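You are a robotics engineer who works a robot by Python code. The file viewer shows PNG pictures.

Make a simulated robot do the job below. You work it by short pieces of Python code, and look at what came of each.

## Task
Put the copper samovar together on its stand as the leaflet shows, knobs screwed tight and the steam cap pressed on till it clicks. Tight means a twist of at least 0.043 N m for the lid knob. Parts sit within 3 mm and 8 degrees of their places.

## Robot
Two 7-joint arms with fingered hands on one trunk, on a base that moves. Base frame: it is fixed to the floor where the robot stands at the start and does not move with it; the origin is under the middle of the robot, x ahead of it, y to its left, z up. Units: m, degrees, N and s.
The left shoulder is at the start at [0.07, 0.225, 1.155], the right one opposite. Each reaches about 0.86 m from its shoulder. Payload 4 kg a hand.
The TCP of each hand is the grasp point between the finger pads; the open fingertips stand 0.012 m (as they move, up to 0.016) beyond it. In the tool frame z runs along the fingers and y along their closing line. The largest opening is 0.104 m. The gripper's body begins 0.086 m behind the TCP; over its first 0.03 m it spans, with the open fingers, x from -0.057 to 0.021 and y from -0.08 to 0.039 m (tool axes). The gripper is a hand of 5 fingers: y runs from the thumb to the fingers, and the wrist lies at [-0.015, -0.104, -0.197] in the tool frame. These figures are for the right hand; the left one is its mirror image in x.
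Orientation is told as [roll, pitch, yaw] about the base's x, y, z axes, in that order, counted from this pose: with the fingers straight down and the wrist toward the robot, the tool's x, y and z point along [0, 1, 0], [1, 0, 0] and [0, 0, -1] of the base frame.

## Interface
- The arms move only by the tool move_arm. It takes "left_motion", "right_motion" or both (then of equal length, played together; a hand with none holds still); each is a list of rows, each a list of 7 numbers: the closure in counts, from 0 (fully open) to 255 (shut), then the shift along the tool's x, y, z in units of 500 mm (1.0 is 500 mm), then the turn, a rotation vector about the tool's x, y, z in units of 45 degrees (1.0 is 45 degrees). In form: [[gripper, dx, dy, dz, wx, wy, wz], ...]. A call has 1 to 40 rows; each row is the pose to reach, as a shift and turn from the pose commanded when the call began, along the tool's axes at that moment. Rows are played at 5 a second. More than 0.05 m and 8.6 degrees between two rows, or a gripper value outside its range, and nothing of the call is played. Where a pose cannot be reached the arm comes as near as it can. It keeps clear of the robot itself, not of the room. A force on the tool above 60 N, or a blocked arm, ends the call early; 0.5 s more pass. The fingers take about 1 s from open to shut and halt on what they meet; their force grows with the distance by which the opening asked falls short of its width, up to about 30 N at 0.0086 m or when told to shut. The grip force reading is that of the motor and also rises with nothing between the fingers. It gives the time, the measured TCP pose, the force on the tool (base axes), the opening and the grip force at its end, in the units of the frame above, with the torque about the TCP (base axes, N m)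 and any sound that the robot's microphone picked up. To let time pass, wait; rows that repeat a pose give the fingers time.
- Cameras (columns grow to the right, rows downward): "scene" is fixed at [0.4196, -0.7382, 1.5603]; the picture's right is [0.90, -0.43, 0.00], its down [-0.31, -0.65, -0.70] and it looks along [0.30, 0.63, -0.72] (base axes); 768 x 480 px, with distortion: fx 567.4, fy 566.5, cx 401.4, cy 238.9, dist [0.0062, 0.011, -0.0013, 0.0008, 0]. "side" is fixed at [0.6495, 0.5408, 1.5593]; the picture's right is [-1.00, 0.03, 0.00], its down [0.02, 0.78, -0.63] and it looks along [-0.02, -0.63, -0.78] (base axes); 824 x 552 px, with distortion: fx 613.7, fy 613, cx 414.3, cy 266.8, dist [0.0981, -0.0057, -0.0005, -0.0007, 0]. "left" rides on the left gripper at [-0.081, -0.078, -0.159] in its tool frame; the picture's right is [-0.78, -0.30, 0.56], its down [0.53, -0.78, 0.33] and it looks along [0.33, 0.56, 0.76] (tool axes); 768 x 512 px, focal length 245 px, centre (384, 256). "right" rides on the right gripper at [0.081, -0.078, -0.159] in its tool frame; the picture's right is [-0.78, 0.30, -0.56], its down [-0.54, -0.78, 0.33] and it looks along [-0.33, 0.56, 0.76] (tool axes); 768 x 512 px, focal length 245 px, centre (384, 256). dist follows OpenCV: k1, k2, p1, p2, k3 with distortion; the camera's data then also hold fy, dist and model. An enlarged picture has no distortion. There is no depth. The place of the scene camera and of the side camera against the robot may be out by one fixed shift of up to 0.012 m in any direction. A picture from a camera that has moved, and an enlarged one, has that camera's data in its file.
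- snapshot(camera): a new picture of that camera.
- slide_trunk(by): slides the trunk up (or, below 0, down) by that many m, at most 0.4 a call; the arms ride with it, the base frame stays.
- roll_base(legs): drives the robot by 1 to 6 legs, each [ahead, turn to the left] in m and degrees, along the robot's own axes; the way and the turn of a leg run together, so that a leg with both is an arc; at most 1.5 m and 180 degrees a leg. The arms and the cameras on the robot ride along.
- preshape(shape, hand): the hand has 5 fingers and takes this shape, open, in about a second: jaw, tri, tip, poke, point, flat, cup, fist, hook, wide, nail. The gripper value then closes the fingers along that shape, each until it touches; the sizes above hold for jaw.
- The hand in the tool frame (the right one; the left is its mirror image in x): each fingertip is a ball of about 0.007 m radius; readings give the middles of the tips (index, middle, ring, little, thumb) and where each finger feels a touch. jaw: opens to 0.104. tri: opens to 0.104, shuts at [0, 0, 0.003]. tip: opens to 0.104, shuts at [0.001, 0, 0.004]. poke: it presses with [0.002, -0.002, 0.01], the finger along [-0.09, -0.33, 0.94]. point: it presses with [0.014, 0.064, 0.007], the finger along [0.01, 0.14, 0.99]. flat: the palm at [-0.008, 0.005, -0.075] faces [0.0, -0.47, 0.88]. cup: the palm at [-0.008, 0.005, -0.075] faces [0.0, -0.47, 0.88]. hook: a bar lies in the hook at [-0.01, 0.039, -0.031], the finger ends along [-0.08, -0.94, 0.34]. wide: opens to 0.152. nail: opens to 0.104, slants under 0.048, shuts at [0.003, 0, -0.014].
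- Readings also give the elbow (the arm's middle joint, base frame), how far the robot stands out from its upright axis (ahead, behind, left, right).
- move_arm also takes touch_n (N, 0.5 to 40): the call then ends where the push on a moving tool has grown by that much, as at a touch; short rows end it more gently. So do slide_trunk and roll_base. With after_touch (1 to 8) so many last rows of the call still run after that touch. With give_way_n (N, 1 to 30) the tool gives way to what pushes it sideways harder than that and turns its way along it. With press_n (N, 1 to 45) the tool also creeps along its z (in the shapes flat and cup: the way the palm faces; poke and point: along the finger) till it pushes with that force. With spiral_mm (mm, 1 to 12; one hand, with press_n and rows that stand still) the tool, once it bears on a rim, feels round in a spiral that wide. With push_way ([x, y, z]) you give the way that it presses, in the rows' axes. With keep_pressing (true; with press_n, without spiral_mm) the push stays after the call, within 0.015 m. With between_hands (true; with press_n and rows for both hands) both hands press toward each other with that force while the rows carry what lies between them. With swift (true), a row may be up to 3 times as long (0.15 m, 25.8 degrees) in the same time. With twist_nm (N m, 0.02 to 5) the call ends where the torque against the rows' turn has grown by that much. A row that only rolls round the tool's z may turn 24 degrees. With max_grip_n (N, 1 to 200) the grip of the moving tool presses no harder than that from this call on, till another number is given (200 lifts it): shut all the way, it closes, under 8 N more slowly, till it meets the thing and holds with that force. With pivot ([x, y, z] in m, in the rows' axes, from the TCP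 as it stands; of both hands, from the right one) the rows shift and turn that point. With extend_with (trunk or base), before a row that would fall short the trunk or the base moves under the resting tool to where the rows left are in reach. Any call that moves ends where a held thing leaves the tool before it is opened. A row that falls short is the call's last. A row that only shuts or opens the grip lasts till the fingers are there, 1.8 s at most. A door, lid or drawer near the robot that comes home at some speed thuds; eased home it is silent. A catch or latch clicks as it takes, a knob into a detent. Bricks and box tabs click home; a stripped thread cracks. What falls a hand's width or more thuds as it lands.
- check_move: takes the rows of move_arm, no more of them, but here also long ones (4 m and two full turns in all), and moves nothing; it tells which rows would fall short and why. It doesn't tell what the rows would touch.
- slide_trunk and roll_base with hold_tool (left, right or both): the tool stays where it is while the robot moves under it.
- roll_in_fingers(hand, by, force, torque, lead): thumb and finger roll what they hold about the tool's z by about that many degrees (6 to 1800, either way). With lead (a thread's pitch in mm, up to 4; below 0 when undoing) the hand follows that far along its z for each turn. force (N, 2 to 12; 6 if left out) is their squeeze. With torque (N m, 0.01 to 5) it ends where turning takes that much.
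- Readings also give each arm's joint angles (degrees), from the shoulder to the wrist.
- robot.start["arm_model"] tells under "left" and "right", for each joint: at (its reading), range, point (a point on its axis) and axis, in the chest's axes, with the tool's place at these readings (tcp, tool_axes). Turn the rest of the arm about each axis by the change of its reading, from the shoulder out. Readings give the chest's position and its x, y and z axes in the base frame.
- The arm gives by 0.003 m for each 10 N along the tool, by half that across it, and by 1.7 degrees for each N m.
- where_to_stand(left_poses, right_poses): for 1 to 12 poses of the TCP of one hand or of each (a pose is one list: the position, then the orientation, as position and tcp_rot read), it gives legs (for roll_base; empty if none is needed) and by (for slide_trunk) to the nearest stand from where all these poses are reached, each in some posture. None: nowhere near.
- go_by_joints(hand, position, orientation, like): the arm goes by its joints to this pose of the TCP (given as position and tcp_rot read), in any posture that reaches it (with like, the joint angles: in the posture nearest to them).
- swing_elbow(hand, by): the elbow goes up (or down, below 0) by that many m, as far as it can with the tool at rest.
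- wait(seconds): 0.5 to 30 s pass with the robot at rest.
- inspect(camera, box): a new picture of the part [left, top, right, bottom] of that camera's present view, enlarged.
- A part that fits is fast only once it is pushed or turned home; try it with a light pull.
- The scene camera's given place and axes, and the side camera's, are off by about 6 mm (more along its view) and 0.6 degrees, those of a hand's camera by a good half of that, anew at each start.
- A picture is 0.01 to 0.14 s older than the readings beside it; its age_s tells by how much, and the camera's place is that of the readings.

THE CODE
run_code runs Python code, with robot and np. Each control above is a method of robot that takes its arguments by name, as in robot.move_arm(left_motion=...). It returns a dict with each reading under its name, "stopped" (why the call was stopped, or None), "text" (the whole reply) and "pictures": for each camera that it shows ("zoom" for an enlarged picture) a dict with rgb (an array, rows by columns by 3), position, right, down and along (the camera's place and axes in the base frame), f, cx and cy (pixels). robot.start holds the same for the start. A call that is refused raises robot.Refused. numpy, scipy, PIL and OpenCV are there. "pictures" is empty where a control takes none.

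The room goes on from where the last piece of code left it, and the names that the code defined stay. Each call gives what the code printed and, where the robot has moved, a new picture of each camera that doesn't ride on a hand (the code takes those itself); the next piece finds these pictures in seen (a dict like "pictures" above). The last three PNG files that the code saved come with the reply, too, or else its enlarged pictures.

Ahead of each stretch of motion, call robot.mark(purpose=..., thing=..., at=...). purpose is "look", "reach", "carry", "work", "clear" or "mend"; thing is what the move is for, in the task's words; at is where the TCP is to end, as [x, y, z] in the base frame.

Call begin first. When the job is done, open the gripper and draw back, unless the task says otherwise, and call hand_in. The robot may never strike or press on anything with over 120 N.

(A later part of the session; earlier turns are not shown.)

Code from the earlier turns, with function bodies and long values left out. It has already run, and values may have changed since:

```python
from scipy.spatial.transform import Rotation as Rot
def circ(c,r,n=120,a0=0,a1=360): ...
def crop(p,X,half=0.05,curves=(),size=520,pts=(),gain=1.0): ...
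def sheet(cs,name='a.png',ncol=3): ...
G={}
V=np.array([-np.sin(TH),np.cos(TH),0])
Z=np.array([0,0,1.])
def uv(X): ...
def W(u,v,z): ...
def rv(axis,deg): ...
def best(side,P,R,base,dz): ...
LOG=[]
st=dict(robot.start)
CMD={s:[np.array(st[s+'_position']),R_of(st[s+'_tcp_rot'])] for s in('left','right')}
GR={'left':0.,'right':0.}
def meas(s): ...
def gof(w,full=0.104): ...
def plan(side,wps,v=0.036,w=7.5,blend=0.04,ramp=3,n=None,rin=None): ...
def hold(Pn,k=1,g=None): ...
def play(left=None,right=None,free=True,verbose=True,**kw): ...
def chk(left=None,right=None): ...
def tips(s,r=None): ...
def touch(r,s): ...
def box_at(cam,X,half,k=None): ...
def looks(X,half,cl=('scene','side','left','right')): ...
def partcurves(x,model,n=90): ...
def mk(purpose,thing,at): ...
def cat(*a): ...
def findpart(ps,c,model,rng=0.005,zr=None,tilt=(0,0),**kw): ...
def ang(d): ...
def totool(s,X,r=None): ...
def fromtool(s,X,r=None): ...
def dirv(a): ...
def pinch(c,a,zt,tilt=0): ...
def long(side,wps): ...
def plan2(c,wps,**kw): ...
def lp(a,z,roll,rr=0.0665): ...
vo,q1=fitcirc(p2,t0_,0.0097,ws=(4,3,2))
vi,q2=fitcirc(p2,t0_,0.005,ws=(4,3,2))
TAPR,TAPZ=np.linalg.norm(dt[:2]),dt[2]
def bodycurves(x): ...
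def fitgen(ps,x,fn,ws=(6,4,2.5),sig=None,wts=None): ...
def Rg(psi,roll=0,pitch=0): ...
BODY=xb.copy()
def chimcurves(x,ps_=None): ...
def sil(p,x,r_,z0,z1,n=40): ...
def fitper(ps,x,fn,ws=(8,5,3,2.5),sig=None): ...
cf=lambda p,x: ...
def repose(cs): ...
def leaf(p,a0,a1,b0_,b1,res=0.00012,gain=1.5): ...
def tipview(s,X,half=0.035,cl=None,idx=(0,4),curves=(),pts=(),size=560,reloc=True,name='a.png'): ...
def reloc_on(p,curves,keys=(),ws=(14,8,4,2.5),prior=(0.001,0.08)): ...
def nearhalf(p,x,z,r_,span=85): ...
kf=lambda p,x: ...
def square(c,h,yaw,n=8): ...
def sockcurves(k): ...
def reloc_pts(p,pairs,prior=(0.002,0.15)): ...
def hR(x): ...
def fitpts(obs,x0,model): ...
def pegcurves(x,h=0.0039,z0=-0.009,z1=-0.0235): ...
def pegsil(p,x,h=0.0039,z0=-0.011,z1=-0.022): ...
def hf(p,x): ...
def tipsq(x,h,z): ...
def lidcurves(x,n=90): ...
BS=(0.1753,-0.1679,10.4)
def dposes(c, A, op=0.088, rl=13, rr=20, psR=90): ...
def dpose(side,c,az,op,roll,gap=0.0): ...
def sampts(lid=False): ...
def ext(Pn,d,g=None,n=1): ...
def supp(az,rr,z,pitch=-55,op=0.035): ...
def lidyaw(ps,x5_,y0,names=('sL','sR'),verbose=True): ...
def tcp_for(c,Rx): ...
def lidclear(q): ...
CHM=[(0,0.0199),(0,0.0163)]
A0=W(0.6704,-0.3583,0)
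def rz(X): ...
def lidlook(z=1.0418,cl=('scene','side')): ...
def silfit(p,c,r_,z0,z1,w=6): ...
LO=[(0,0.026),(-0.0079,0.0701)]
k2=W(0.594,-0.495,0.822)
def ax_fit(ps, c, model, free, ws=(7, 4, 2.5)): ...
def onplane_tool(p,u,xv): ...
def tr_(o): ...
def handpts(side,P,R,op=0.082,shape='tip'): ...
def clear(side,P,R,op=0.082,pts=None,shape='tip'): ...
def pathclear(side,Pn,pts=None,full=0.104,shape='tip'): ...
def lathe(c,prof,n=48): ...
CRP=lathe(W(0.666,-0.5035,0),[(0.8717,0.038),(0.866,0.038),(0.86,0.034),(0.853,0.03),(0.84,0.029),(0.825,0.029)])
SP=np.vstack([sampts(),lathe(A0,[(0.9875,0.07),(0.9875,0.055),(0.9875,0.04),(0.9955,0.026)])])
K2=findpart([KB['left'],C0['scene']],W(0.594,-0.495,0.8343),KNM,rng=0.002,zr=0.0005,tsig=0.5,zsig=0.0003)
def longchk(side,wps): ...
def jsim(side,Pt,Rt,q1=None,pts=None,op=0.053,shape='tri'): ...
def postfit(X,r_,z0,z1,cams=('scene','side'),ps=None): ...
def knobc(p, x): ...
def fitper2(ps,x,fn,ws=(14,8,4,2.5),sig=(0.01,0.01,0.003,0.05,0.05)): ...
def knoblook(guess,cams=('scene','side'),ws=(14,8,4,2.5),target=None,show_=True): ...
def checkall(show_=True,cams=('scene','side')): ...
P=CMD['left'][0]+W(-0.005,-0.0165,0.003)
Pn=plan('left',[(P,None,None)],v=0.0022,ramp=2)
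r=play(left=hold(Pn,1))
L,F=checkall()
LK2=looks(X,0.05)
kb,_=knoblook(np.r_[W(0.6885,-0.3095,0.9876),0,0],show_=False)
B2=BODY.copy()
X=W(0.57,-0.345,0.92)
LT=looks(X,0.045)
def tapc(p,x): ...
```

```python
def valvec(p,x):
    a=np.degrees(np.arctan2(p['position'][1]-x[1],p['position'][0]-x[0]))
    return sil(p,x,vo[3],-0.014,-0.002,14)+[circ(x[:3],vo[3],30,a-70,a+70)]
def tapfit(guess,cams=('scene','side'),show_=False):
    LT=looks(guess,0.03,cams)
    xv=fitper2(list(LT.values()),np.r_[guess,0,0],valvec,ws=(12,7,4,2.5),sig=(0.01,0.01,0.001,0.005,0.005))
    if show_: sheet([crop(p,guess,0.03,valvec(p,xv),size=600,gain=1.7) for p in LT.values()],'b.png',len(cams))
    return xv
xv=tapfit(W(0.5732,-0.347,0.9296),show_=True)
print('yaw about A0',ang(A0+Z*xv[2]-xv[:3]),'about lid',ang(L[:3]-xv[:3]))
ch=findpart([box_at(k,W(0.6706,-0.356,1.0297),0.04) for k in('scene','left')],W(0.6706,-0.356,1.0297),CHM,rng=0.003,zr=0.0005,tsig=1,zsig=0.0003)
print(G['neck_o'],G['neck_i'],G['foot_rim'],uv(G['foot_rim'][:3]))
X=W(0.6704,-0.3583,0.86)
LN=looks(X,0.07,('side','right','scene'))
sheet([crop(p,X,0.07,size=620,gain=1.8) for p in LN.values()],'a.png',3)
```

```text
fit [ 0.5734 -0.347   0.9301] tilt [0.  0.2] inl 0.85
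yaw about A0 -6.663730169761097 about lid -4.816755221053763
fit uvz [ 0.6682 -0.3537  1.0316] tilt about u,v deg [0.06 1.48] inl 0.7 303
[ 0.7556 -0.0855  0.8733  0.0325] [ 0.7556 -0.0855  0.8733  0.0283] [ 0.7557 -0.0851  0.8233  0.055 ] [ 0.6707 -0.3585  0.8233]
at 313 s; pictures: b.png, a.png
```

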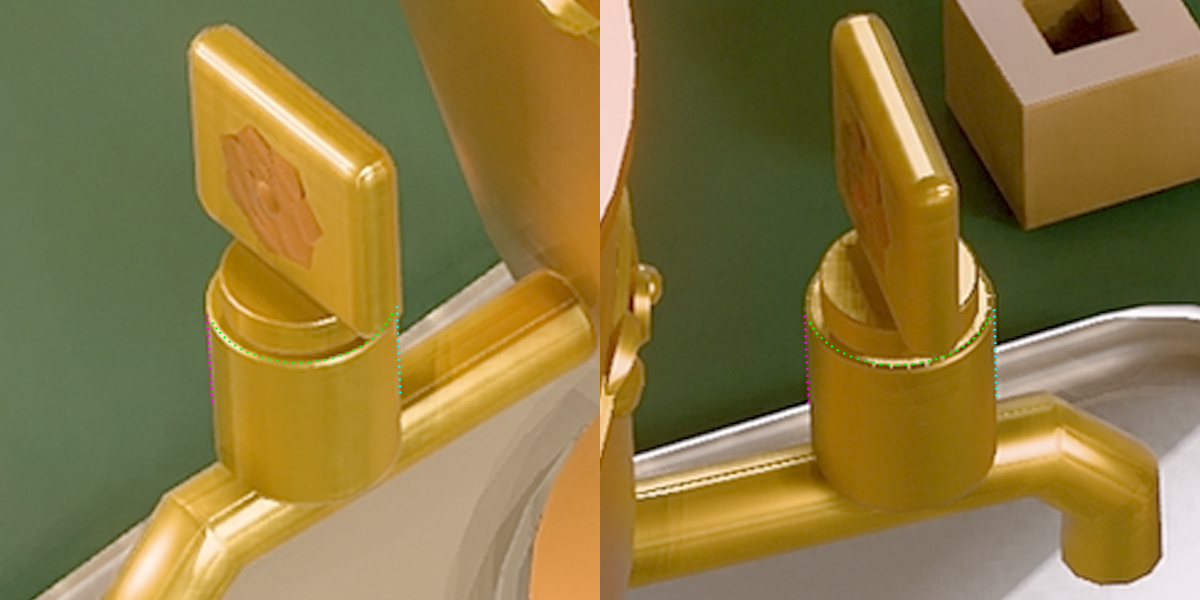

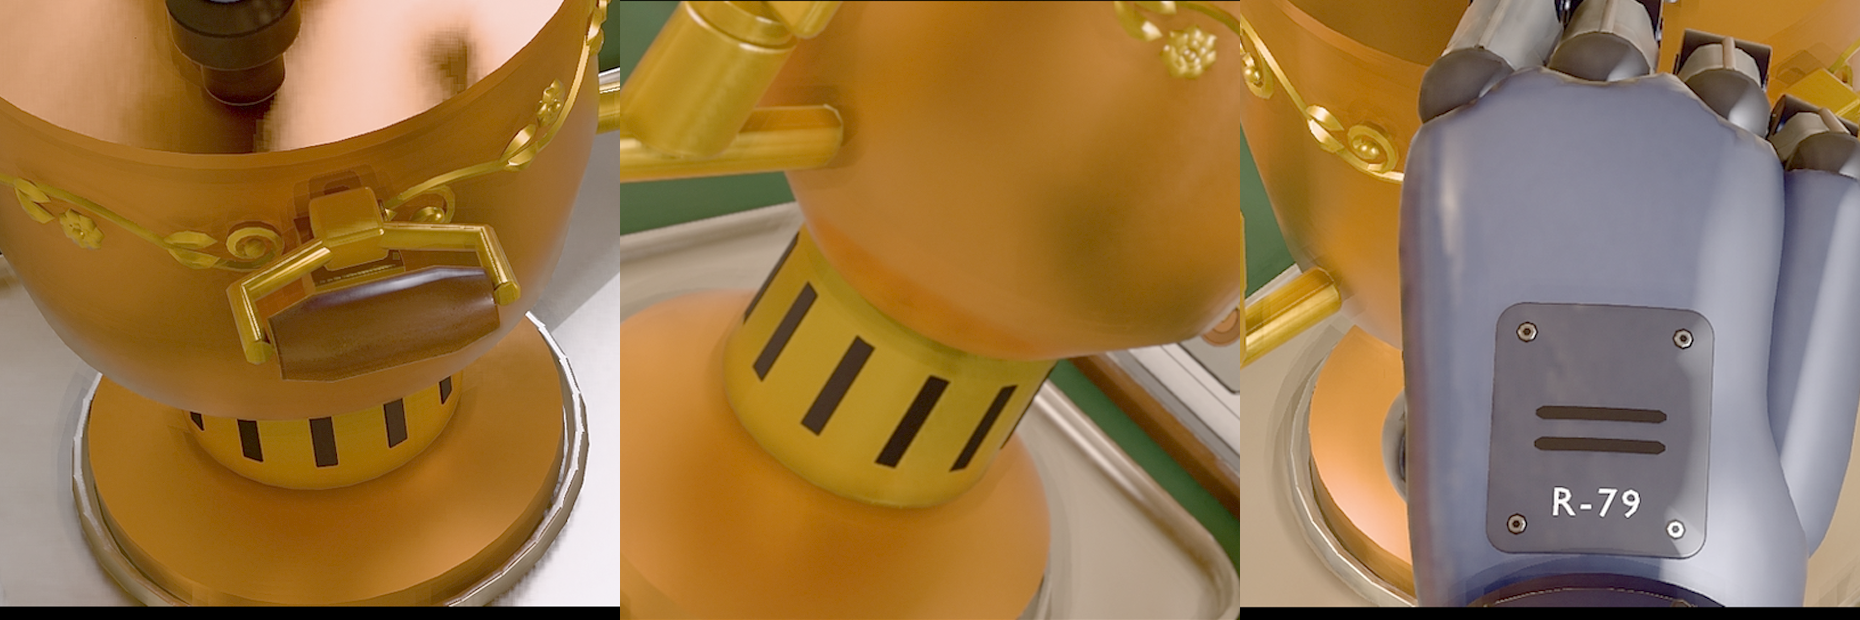

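```python
ps_=[box_at(k,W(0.549,-0.3446,0.893),0.03) for k in('scene','side')]
def spoutc(p,x):
    a=np.degrees(np.arctan2(p['position'][1]-x[1],p['position'][0]-x[0]))
    return sil(p,x,0.005,0.0005,0.007,12)+[circ(x[:3],0.005,20,a-70,a+70)]
xs=fitper2(ps_,np.r_[W(0.549,-0.3446,0.888),0,0],spoutc,ws=(25,14,7,4,2.5),sig=(0.01,0.01,0.01,0.005,0.005))
sheet([crop(p,xs[:3]+Z*0.01,0.03,spoutc(p,xs),size=600,gain=1.7) for p in ps_],'a.png',2)
def hh(Pl,Rl,Pr,Rr,ol=0.025,or_=0.036):
    A,ra=handpts('left',Pl,Rl,ol);B,rb=handpts('right',Pr,Rr,or_)
    D=np.linalg.norm(A[:,None]-B[None],axis=2)-ra[:,None]-rb[None];return round(D.min()*1000)
def atball(c,R): return c-R@np.array([0,0,0.0037])
cL=W(0.6704,-0.309,1.0056);cR=W(0.6704,-0.4076,1.0085)
for pl,rl in[(20,-25),(0,-25),(-20,-25),(-40,-25),(0,-35),(-20,-35),(-45,0)]:
    Rl=Rg(pl,rl);Pl=atball(cL,Rl)
    print('L',pl,rl,'clr',clear('left',Pl,Rl,0.025)[0],'m',round(best('left',Pl,Rl,BS,0.147)[0]),[(pr,rr,hh(Pl,Rl,atball(cR,Rg(pr,rr)),Rg(pr,rr))) for pr,rr in[(0,0),(20,0),(40,0),(55,0),(20,-20),(40,-20),(55,-20)]])
for pr,rr in[(0,0),(20,0),(40,0),(55,0),(20,-20),(40,-20),(55,-20)]:
    R=Rg(pr,rr);print(pr,rr,clear('right',atball(cR,R),R,0.034),round(best('right',atball(cR,R),R,BS,0.147)[0]))
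for i in range(3):
    r_=robot.snapshot(camera='left');print({k:v for k,v in r_.items() if 'torque' in k or k=='left_force'})
```

```text
fit [ 0.5515 -0.3446  0.8873] tilt [0. 0.] inl 0.99
L 20 -25 clr 11.6 m 39 [(0, 0, -34), (20, 0, -18), (40, 0, 14), (55, 0, 39), (20, -20, -9), (40, -20, 19), (55, -20, 38)]
L 0 -25 clr 10.8 m 39 [(0, 0, -35), (20, 0, -3), (40, 0, 34), (55, 0, 59), (20, -20, 11), (40, -20, 40), (55, -20, 52)]
L -20 -25 clr 11.6 m 44 [(0, 0, -13), (20, 0, 22), (40, 0, 55), (55, 0, 50), (20, -20, 17), (40, -20, 45), (55, -20, 44)]
L -40 -25 clr 9.4 m 54 [(0, 0, 12), (20, 0, 48), (40, 0, 43), (55, 0, 39), (20, -20, 35), (40, -20, 35), (55, -20, 34)]
L 0 -35 clr 10.7 m 37 [(0, 0, -9), (20, 0, 25), (40, 0, 63), (55, 0, 59), (20, -20, 15), (40, -20, 56), (55, -20, 54)]
L -20 -35 clr 11.5 m 46 [(0, 0, 16), (20, 0, 53), (40, 0, 57), (55, 0, 52), (20, -20, 36), (40, -20, 48), (55, -20, 47)]
L -45 0 clr 4.8 m 48 [(0, 0, -18), (20, 0, -8), (40, 0, 25), (55, 0, 22), (20, -20, -21), (40, -20, 9), (55, -20, 16)]
0 0 (13.8, 12, [0.644, -0.406, 0.988]) 46
20 0 (14.8, 0, [0.691, -0.393, 0.988]) 49
40 0 (6.7, 3, [0.683, -0.374, 1.03]) 55
55 0 (-1.1, 3, [0.683, -0.374, 1.03]) 57
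20 -20 (9.2, 4, [0.683, -0.374, 1.03]) 45
40 -20 (-1.4, 3, [0.683, -0.374, 1.03]) 44
55 -20 (-7.4, 3, [0.679, -0.377, 1.03]) 46
{}
{}
{}
at 313 s; pictures: a.png
```

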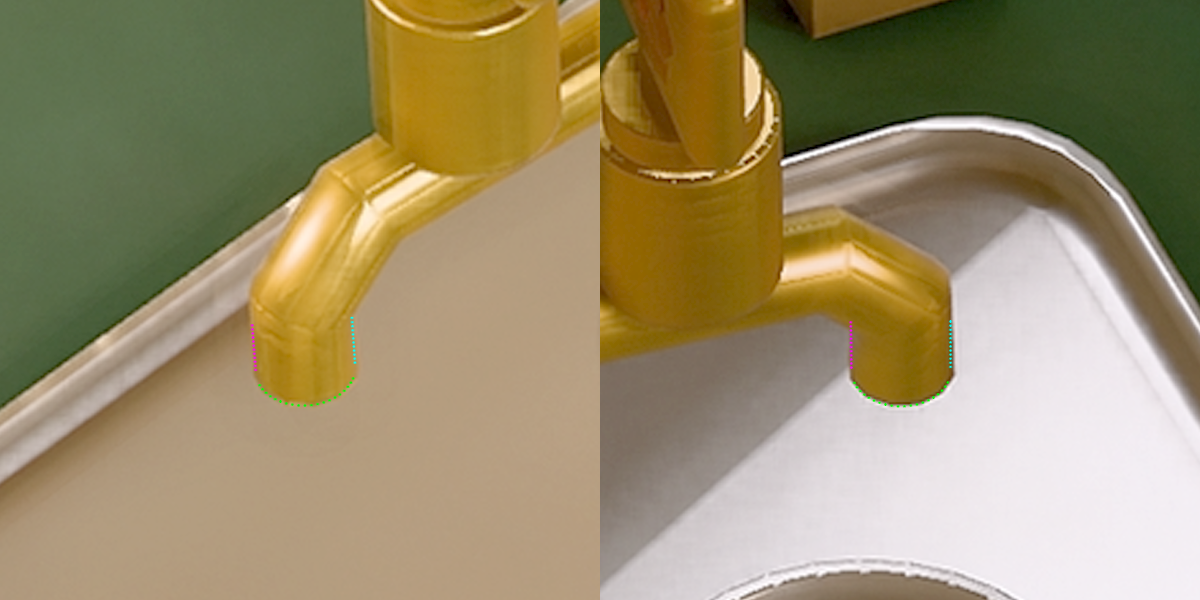

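```python
def rotabout(P,c,deg): return (P-c)@rv(Z,deg).T+c
def knobpts(b): return np.vstack([circ(b+Z*z,r_,36) for z,r_ in[(0.002,0.0079),(0.008,0.0079),(0.013,0.0124),(0.016,0.0124),(0.019,0.0124),(0.0225,0.0124),(0.0262,0.0082),(0.0262,0.004)]])
SPn=np.vstack([rotabout(SP,A0,-5.7)+V*0.002,knobpts(kb[:3])])
Rl=Rg(-25,-35);cL0=W(0.6846,-0.3095,1.0056);Pl=atball(cL0,Rl)
p0=CMD['left'][0]
wl=[(p0+W(0.008,-0.0025,0.001),None,None),(p0+W(0.019,0.0,0.001),Rg(-13,-8),gof(0.036)),(Pl,Rl,gof(0.040))]
Rr=Rg(-5,0,-45);off=Rr@np.array([0.0004,0.0236,0.0039]);tipR=W(0.5515,-0.325,0.894);Pr=tipR-off
wr=[(W(0.505,-0.385,0.965),Rg(20,0,-54),None),(Pr+W(-0.028,0,0.012),Rr,None),(Pr,Rr,None)]
PR=plan('right',wr,v=0.026,w=6,blend=0.05,ramp=3);PL=plan('left',wl,blend=0.01,n=len(PR),ramp=2)
print(len(PR),pathclear('left',PL,SPn),pathclear('right',PR,SPn),sep='\n')
chk(PL,PR)
```

```text
12
[2.8, 5.6, 8.4, 10.1, 9.3, 8.6, 8.0, 7.4, 6.8, 6.3, 6.0, 5.9]
[56.0, 53.1, 51.6, 55.1, 44.6, 38.9, 38.2, 31.3, 23.9, 14.6, 11.2, 11.3]
check 12 rows: every row is in reach
left fingertips at the last pose, as now bent (base frame): [[0.773, -0.035, 1.005], [0.749, 0.003, 1.042], [0.747, 0.021, 1.04], [0.747, 0.034, 1.039], [0.727, -0.032, 1.006]]
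right fingertips at the last pose, as now bent (base frame): [[0.633, -0.097, 0.895], [0.582, -0.121, 0.911], [0.579, -0.139, 0.914], [0.577, -0.152, 0.918], [0.599, -0.107, 0.86]]
at 313 s; pictures: scene, side
```

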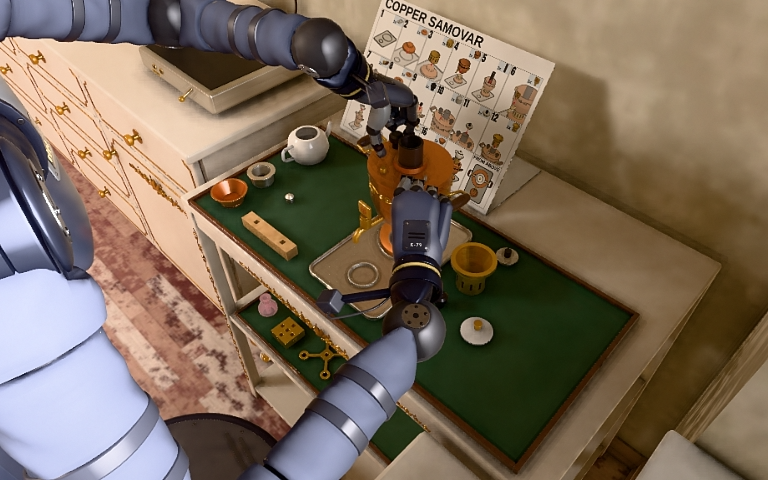

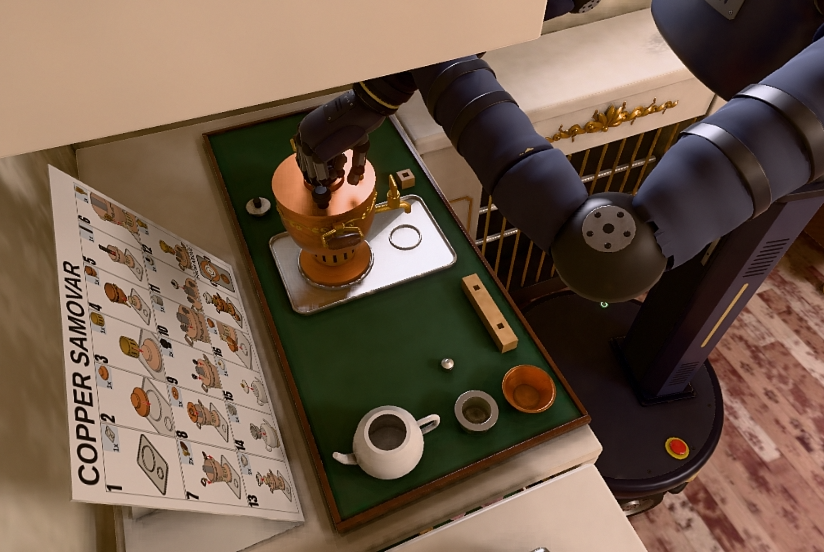

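```python
PR=plan('right',wr,n=14,blend=0.05,ramp=3);PL=plan('left',wl,blend=0.01,n=14,ramp=2,rin=3)
mk('mend','samovar body',Pr)
r=play(PL,PR);touch(r,'left');touch(r,'right')
print(np.array([uv(t) for t in tips('right')[[0,4]]]).round(4),np.array([uv(t) for t in tips('left')[[0,4]]]).round(4))
X=W(0.552,-0.338,0.895);LK=looks(X,0.04,('scene','side','right'))
sheet([crop(p,X,0.045,size=560,gain=1.7,pts=[tips('right')[0]]) for p in LK.values()],'a.png',3)
X=W(0.685,-0.31,1.005);LK=looks(X,0.04,('scene','side','left'))
sheet([crop(p,X,0.05,size=560,gain=1.7) for p in LK.values()],'b.png',3)
```

```text
left meas-target mm(uvz) [ 1.9 -0.6  0.1] deg [-0.36 -0.05 -0.  ]
right meas-target mm(uvz) [0.6 1.3 1.3] deg [ 0.05 -0.21 -0.23]
t 316.3 stopped: None
  left uv [ 0.6874 -0.3082  1.0087] rot [-35.3, -0.2, -3.3] F [-0.2, 0.1, -1.0] T [0.01, -0.04, 0.0] open 0.0396 gf 0.1 q [52.5, 34.5, -60.9, 92.0, 62.9, -46.5, 45.5] elb [0.47 0.11 1.14]
  right uv [ 0.5327 -0.3224  0.8814] rot [0.1, -45.2, 16.4] F [0.0, 0.2, -0.8] T [0.02, -0.01, -0.03] open 0.0362 gf 0.0 q [-13.7, 8.6, -41.6, 103.3, 96.8, 36.2, -96.2] elb [ 0.05 -0.48  0.98]
  >> ["left joints allow a turn about the tool's z of: [100.0, -150.0]", "right joints allow a turn about the tool's z of: [40.0, -70.0]"]
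   left_fingertips: [[-0.0005, 0.0265, 0.0044], [0.0092, -0.0036, -0.0468], [0.0249, -0.0072, -0.0555], [0.0359, -0.0083, -0.0619], [-0.0005, -0.0276, 0.0033]]
   right_fingertips: [[0.0004, 0.0236, 0.0039], [-0.009, -0.0039, -0.0473], [-0.0245, -0.0066, -0.0555], [-0.0375, -0.0088, -0.0618], [-0.0001, -0.0263, 0.0031]]
[[ 0.5521 -0.3238  0.8954]
 [ 0.5165 -0.321   0.8606]] [[ 0.7101 -0.3221  1.0055]
 [ 0.6614 -0.2986  1.0062]]
at 316 s; pictures: scene, side, a.png, b.png
```

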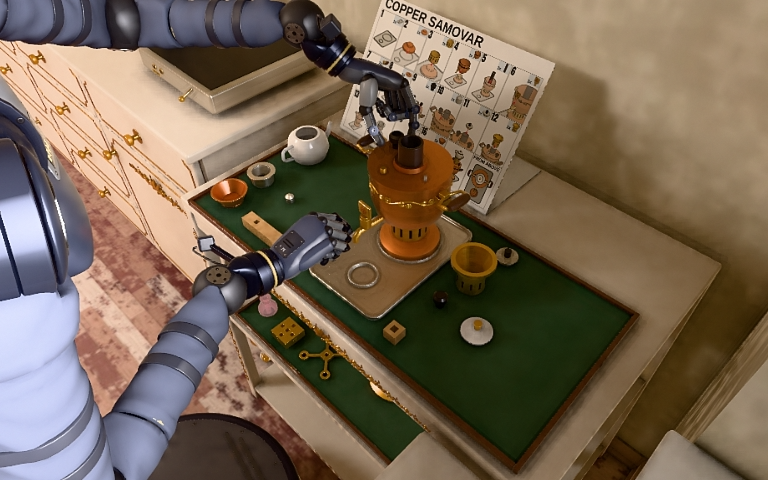

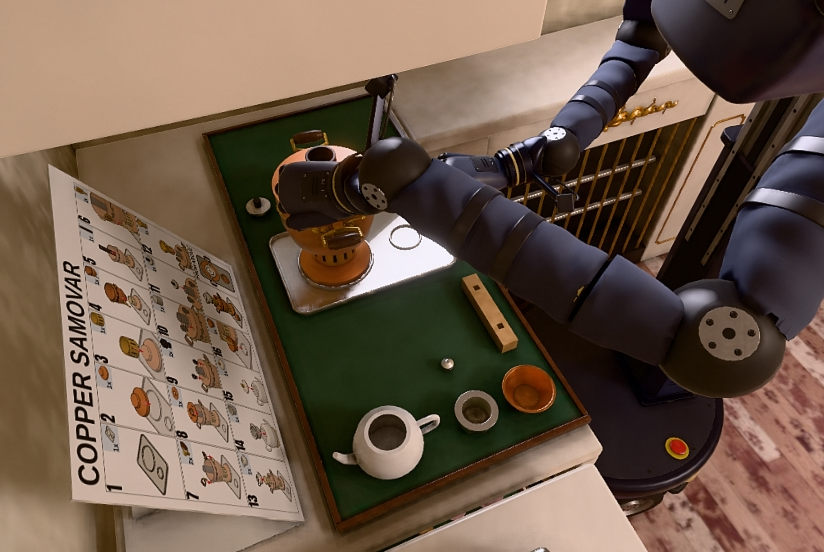

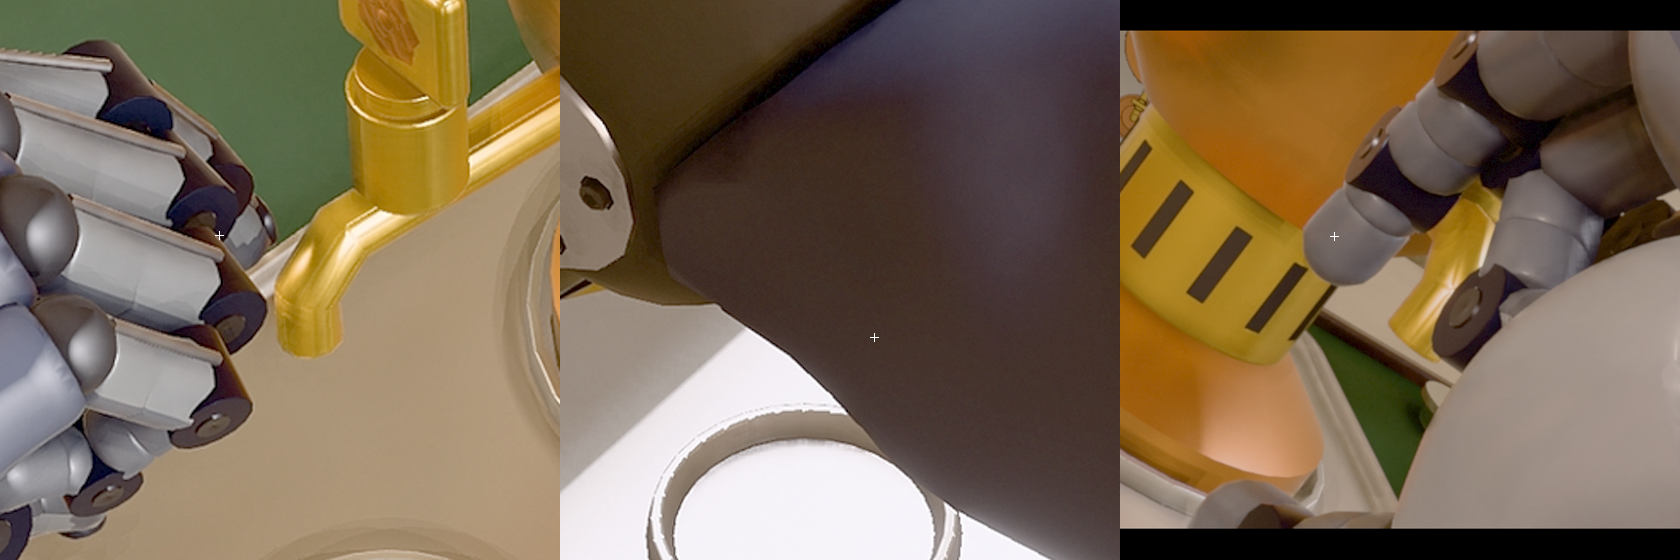

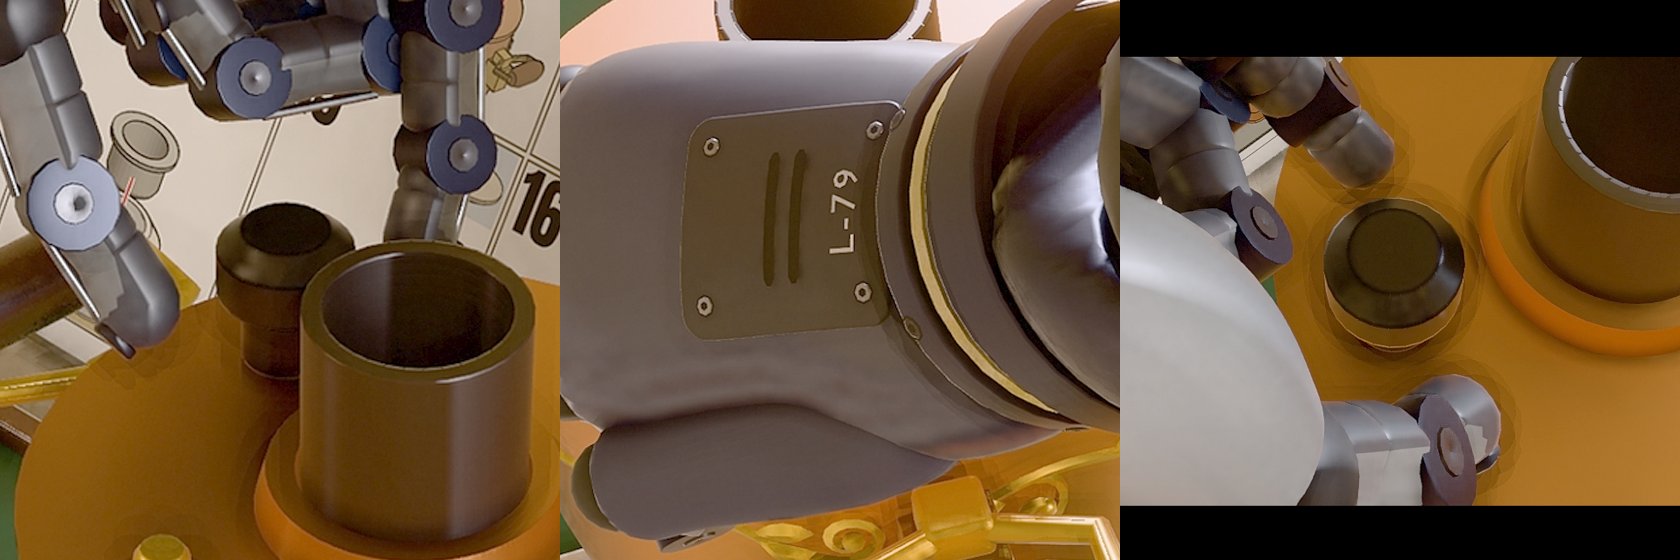

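```python
P=CMD['right'][0]+W(-0.0008,-0.0228,-0.001)
mk('mend','samovar body',P)
Pn=plan('right',[(P,None,None)],v=0.0028,ramp=2,rin=1);print(len(Pn))
r=play(right=hold(Pn,2),touch_n=6);touch(r,'right');touch(r,'left')
print(uv(tips('right')[0]).round(4))
xv=tapfit(W(0.5725,-0.357,0.9298),cams=('scene','right'),show_=True)
c=W(0.6704,-0.3575,0.9955);L=findpart([box_at(k,c,0.08) for k in('scene','side')],c,LO,rng=0.003,zr=0.001,tsig=10)
```

```text
10
right meas-target mm(uvz) [ 0.2  0.8 -0.2] deg [-0.04 -0.13 -0.12]
t 319.2 stopped: None
  right uv [ 0.5317 -0.3453  0.8793] rot [0.0, -45.2, 16.5] F [-1.4, 0.2, 0.4] T [-0.01, 0.02, -0.01] open 0.0371 gf 0.0 q [-13.0, 12.8, -41.4, 104.8, 99.4, 36.6, -94.9] elb [ 0.05 -0.5   0.98]
  >> ["right joints allow a turn about the tool's z of: [40.0, -110.0]"]
   right_mean force: [-0.25, 0.61, -0.19]
   right_fingertips: [[0.0004, 0.0253, 0.0038], [-0.009, -0.0039, -0.0473], [-0.0245, -0.0066, -0.0555], [-0.0375, -0.0088, -0.0618], [-0.0001, -0.0263, 0.0031]]
   right_touch: [[-0.0062, 0.0246, 0.0035], -, -, -, -]
   left_mean force: [0.12, -0.09, 0.05]
   left_fingertips: [[-0.0005, 0.0265, 0.0044], [0.0092, -0.0036, -0.0468], [0.0249, -0.0072, -0.0555], [0.0359, -0.0083, -0.0619], [-0.0005, -0.0276, 0.0033]]
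[ 0.5522 -0.3467  0.8946]
fit [ 0.5727 -0.3591  0.9299] tilt [-0.1 -0.1] inl 0.83
fit uvz [ 0.6706 -0.3565  0.9956] tilt about u,v deg [0.25 0.22] inl 0.76 281
at 319 s; pictures: scene, side, b.png
```

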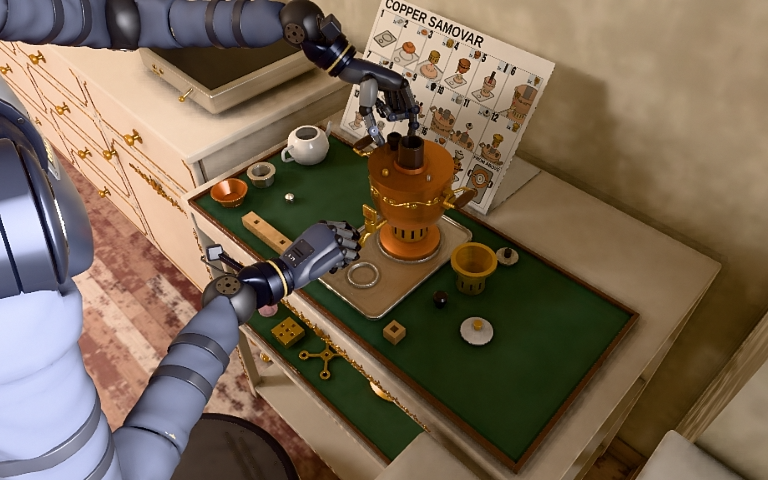

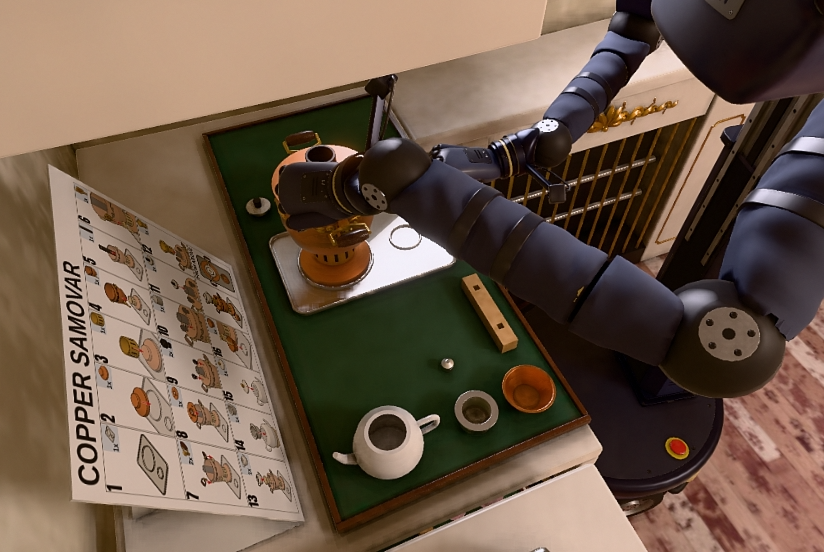

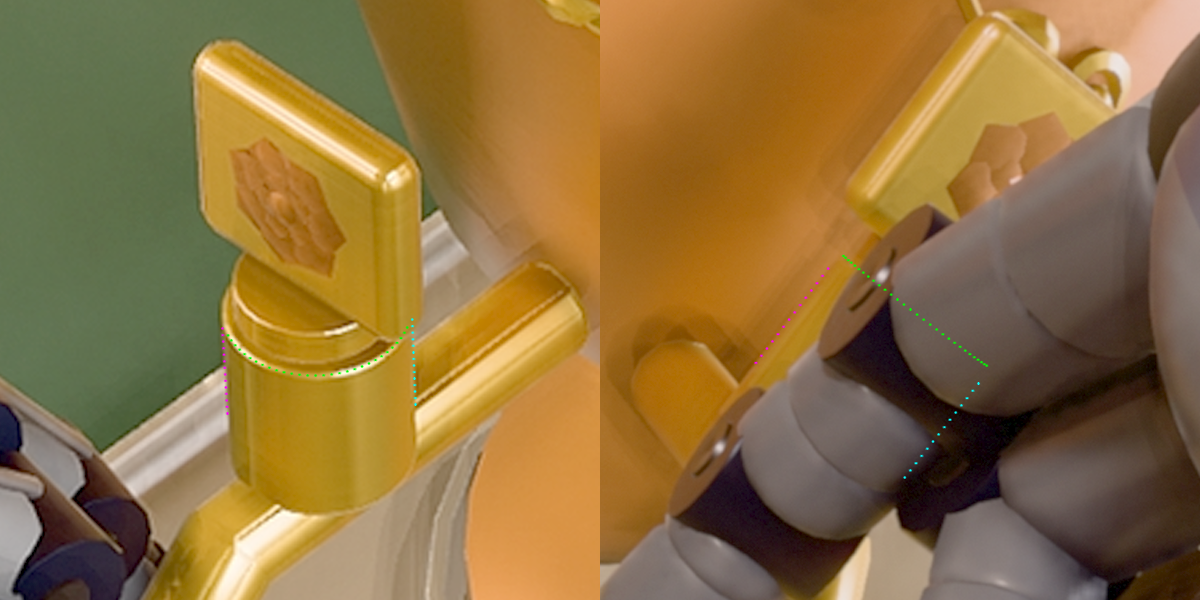

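```python
kb,LK=knoblook(np.r_[W(0.6815,-0.3085,0.9878),0,0],cams=('scene','left'))
print('knob az',ang(kb[:3]-L[:3]),np.linalg.norm((kb[:3]-L[:3])[:2]))
y=lidyaw([box_at('scene',L[:3],0.08)],L,-14,names=('sR',))
tl=tips('left');mid=(tl[0]+tl[4])/2;print('pinch mid',uv(mid).round(4),'off',(uv(kb[:3]-mid)*1000).round(1))
print(uv(K2),K2)
k2,LK2=knoblook(np.r_[W(0.5949,-0.4944,0.8083),0,0],cams=('scene','side'),show_=False)
sheet([crop(p,k2[:3]+Z*0.01,0.04,knobc(p,k2),size=600,gain=2) for p in LK2.values()],'b.png',2)
```

```text
fit [ 0.681  -0.3097  0.989 ] tilt [0.2 0.6] inl 0.86
off to stud mm [11.6 -0.7 -7.6]
knob az 77.4236352103693 0.04794833117077554
yaw [-13.47] n 1 res mm [0.1 0.3]
pinch mid [ 0.6857 -0.3101  1.0057] off [ -4.7   0.4 -16.8]
Traceback (most recent call last):
  File "code167", line 5, in <module>
    print(uv(K2),K2)
          ~~^^^^
  File "code15", line 19, in uv
    def uv(X): X=np.array(X);return np.array([X@U,X@V,X[2]])
                                              ~^~
ValueError: matmul: Input operand 1 has a mismatch in its core dimension 0, with gufunc signature (n?,k),(k,m?)->(n?,m?) (size 3 is different from 5)
at 319 s; pictures: a.png
```

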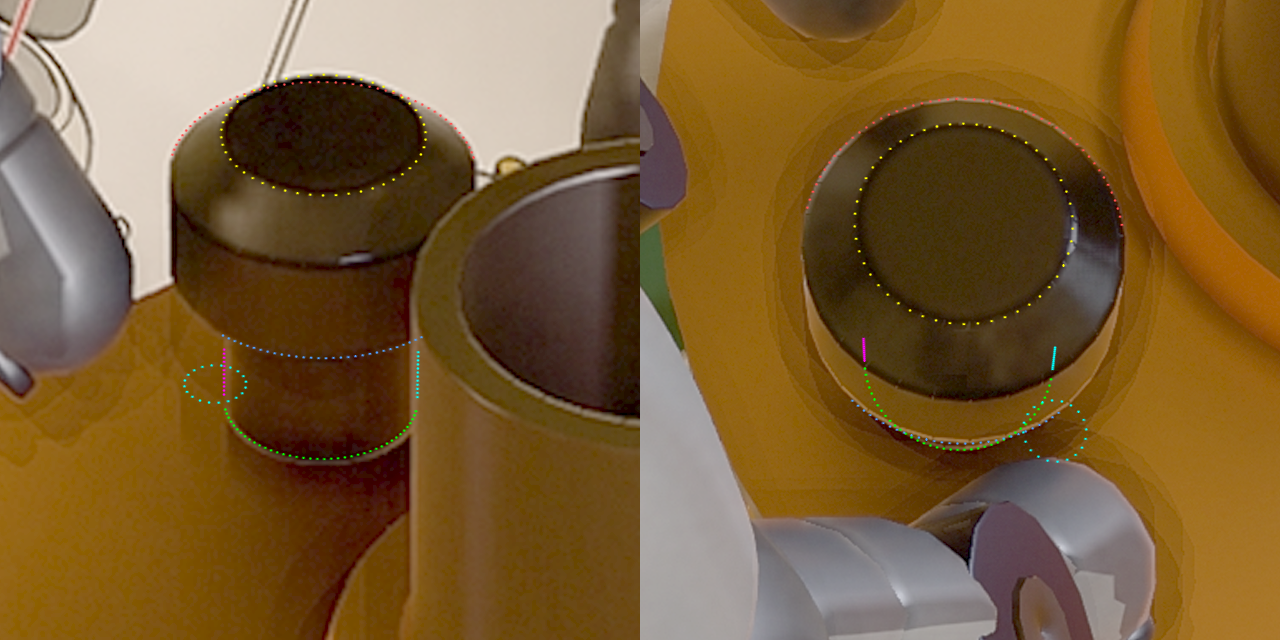

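```python
k2,LK2=knoblook(np.r_[W(0.5949,-0.4944,0.8083),0,0],cams=('scene','side'),show_=False)
sheet([crop(p,k2[:3]+Z*0.01,0.04,knobc(p,k2),size=600,gain=2) for p in LK2.values()],'b.png',2)
kc=W(0.6814,-0.3090,1.0056);p0,R0_=CMD['left'];P1=p0+(kc-mid)
PL=plan('left',[(P1,None,None)],n=3,ramp=1)
PL=hold(PL,5,255)
ax=W(0.6705,-0.3572,0);kt=W(0.6700,-0.3086,1.0056);DY=13.8
rows=[]
for t in np.array([0.06,0.17,0.31,0.47,0.63,0.78,0.9,0.97,1.0]):
    Rz=rv(Z,DY*t);kk=rotabout(kc,ax,DY*t)+(kt-rotabout(kc,ax,DY))*t
    rows.append(np.r_[kk+Rz@(P1-kc),Rot.from_matrix(R0_.T@Rz@R0_).as_rotvec(),255])
PL=np.vstack([PL]+rows)
Rk=Rg(100,-20);ck2=W(0.5949,-0.4944,0.8265);Pk=atball(ck2,Rk)
pr0=CMD['right'][0]
wr=[(pr0+W(-0.022,0.005,0.014),None,None),(W(0.52,-0.43,0.925),Rg(50,-8,-22),None),(Pk+W(-0.008,-0.001,0.05),Rk,gof(0.038)),(Pk+W(-0.004,0,0.026),Rk,gof(0.038))]
PR=plan('right',wr,v=0.03,w=7.8,blend=[0.015,0.05,0.02],ramp=3)
ALLP=np.vstack([SP,CRP])
print(len(PL),len(PR),pathclear('right',PR,ALLP),sep='\n')
print(clear('right',Pk,Rk,0.038,ALLP))
chk(PL,PR)
```

```text
fit [ 0.5953 -0.4945  0.8079] tilt [-0.5  0.4] inl 0.85
off to stud mm [ -74.1 -185.5 -188.7]
17
19
[4.6, 13.7, 15.2, 14.0, 16.4, 21.6, 26.4, 33.0, 37.7, 42.0, 45.7, 48.6, 52.2, 49.4, 43.2, 38.2, 32.0, 28.5, 29.1]
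(11.1, 57, [0.631, -0.489, 0.872])
check 19 rows: every row is in reach
left fingertips at the last pose, as now bent (base frame): [[0.762, -0.034, 1.005], [0.725, -0.003, 1.042], [0.719, 0.014, 1.04], [0.716, 0.026, 1.039], [0.708, -0.043, 1.006]]
right fingertips at the last pose, as now bent (base frame): [[0.719, -0.219, 0.852], [0.726, -0.248, 0.903], [0.739, -0.245, 0.916], [0.747, -0.241, 0.926], [0.745, -0.263, 0.853]]
at 319 s; pictures: scene, side, b.png
```

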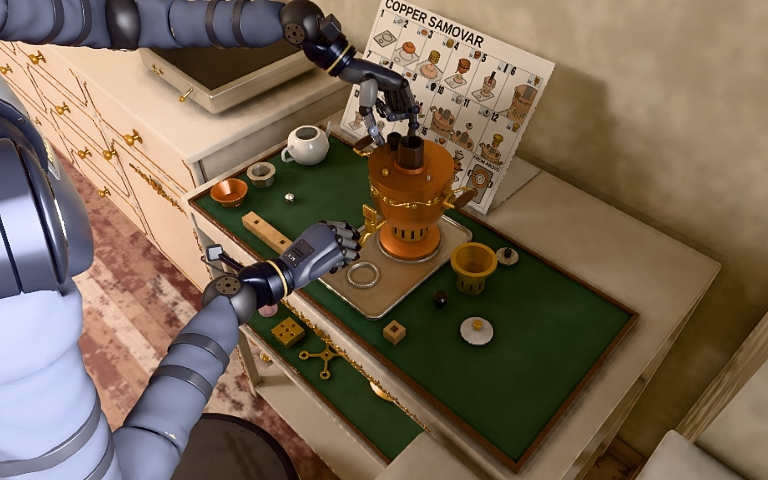

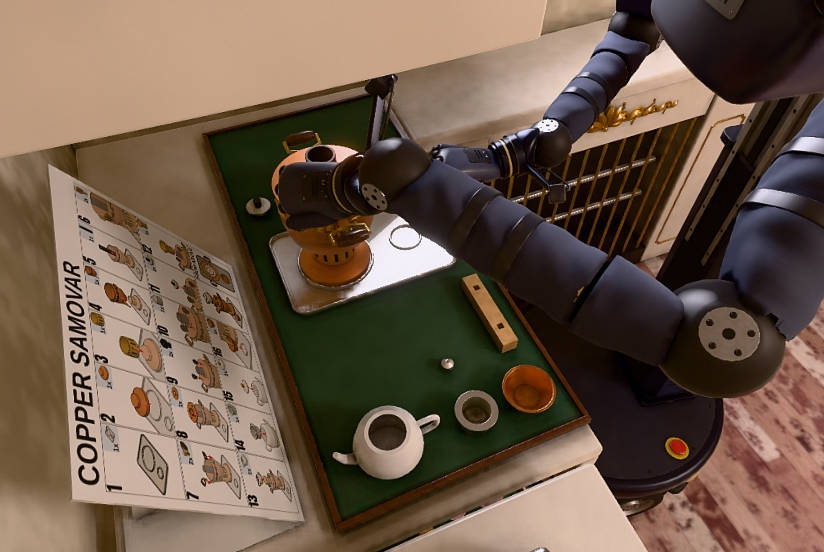

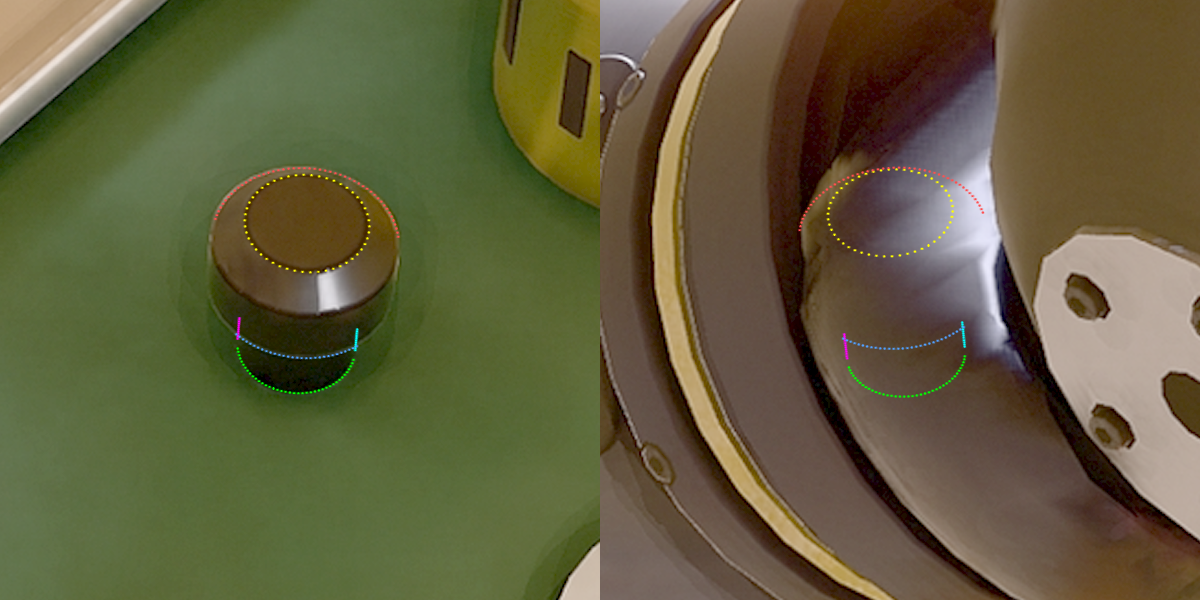

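```python
PR[:,6]=GR['right']
mk('mend','samovar lid',PL[-1][:3])
r=play(PL,PR,free=False,max_grip_n=9);touch(r,'left');touch(r,'right')
tl=tips('left');mid=(tl[0]+tl[4])/2;print('pinch mid',uv(mid).round(4))
c=W(0.6704,-0.3575,0.9955);ps_=[box_at(k,c,0.08) for k in('scene','side','left')];L=findpart(ps_[:2],c,LO,rng=0.003,zr=0.001,tsig=10)
y=lidyaw(ps_[:1],L,0,names=('sR',))
xv=tapfit(W(0.5725,-0.359,0.9298),cams=('scene','left'))
sheet([crop(p,c,0.085,partcurves(L,LO),size=600,gain=1.7) for p in ps_],'a.png',3)
```

```text
left meas-target mm(uvz) [ 1.   1.2 -0.2] deg [-0.22 -0.09 -0.  ]
right meas-target mm(uvz) [-1.   1.1 -1.1] deg [ 0.3   0.05 -0.2 ]
t 323.5 stopped: None
  left uv [ 0.6708 -0.3051  1.0083] rot [-35.3, -0.2, 10.5] F [0.3, -0.2, 0.0] T [-0.01, 0.01, -0.03] open 0.0178 gf 8.9 q [46.4, 34.6, -58.2, 102.8, 39.4, -53.2, 72.0] elb [0.45 0.11 1.12]
  right uv [ 0.5886 -0.4935  0.8549] rot [-20.0, -0.3, 121.5] F [0.4, 0.2, 0.4] T [0.02, 0.02, -0.01] open 0.0366 gf 0.0 q [72.9, 42.5, -111.2, 77.3, 136.9, -37.8, -117.3] elb [ 0.32 -0.71  1.22]
  >> ["left joints allow a turn about the tool's z of: [30.0, -140.0]", "right joints allow a turn about the tool's z of: [100.0, -170.0]"]
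   left_fingertips: [[-0.0008, 0.0171, 0.0038], [0.0084, -0.0042, -0.059], [0.0247, -0.0049, -0.0645], [0.0367, -0.0061, -0.0704], [0.0007, -0.0187, 0.0033]]
   left_touch: [[-0.0007, 0.0125, 0.0049], -, -, -, [-0.0002, -0.0126, 0.0027]]
   right_fingertips: [[0.0004, 0.0253, 0.0038], [-0.009, -0.0039, -0.0473], [-0.0245, -0.0066, -0.0555], [-0.0375, -0.0088, -0.0618], [-0.0001, -0.0263, 0.0031]]
pinch mid [ 0.6697 -0.307   1.0054]
fit uvz [ 0.6698 -0.3567  0.9957] tilt about u,v deg [0.23 0.26] inl 0.77 282
yaw [-0.42] n 1 res mm [0.2 0.2]
fit [ 0.5736 -0.3606  0.9295] tilt [ 0.2 -0. ] inl 0.93
at 324 s; pictures: scene, side, a.png
```

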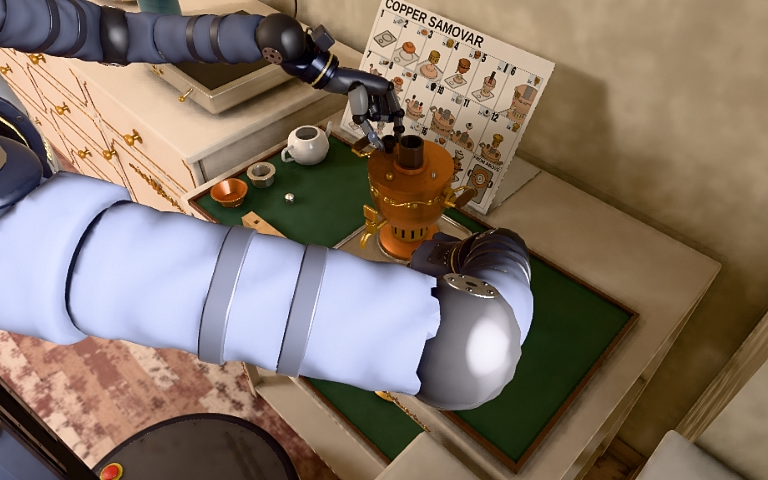

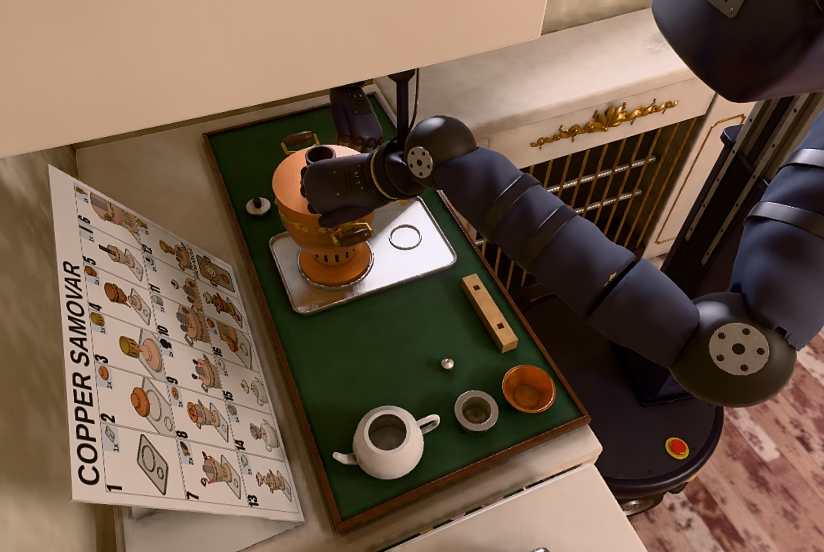

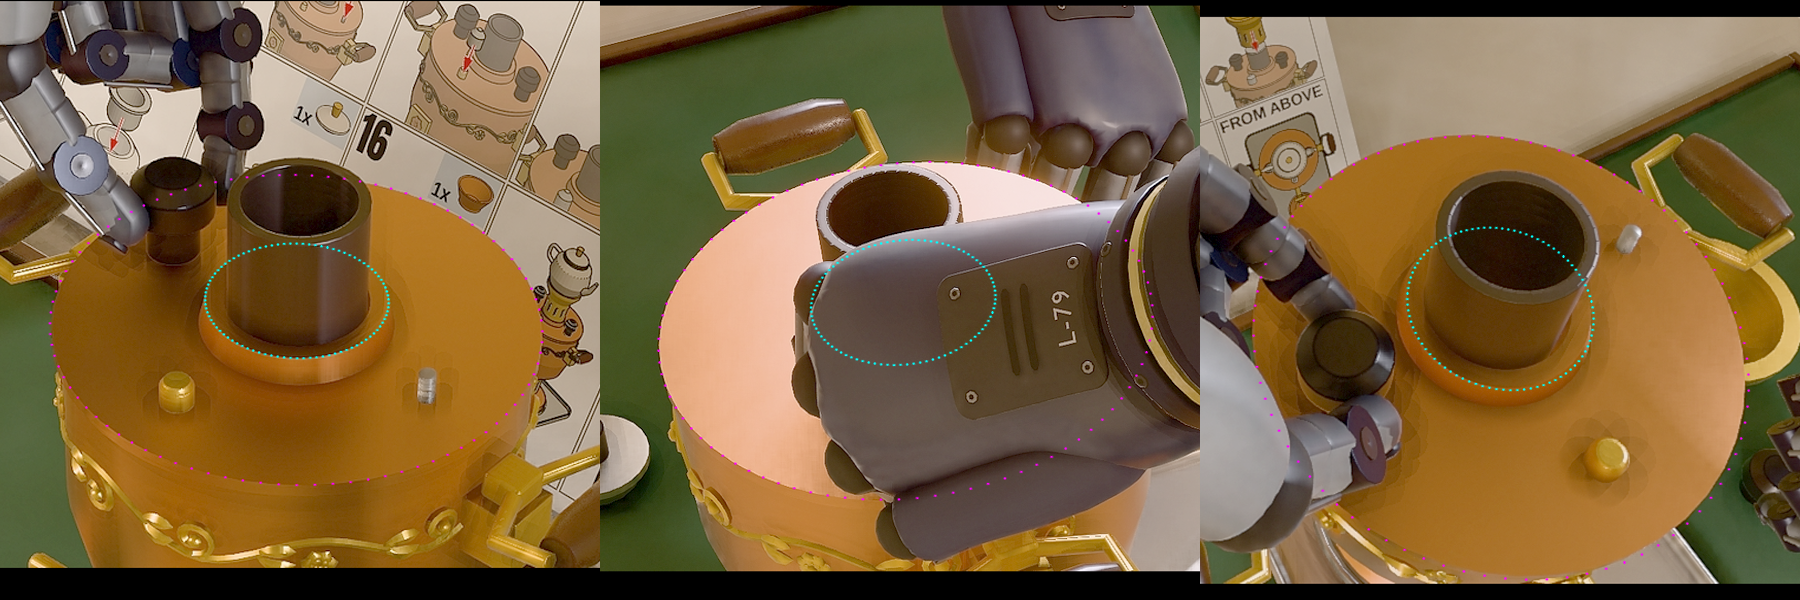

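```python
def refree(s):
    tp,tR=CMD[s];mp_,mR=meas(s);dr=Rot.from_matrix(mR@tR.T).as_rotvec();CMD[s]=[tp+0.35*(mp_-tp),Rot.from_rotvec(0.35*dr).as_matrix()@tR]
refree('right')
p=box_at('right',W(0.5949,-0.4944,0.82),0.04)
k2r=fitper2([p],np.r_[W(0.5949,-0.4944,0.8083),0,0],knobc,ws=(14,8,4,2.5),sig=(0.01,0.01,0.0003,0.005,0.005))
sheet([crop(p,k2r[:3]+Z*0.02,0.05,knobc(p,k2r),size=700,gain=2,pts=list(tips('right')[[0,4]]))],'a.png',1)
```

```text
fit [ 0.5944 -0.4965  0.8084] tilt [-0.4  0.2] inl 0.85
at 324 s; pictures: a.png
```

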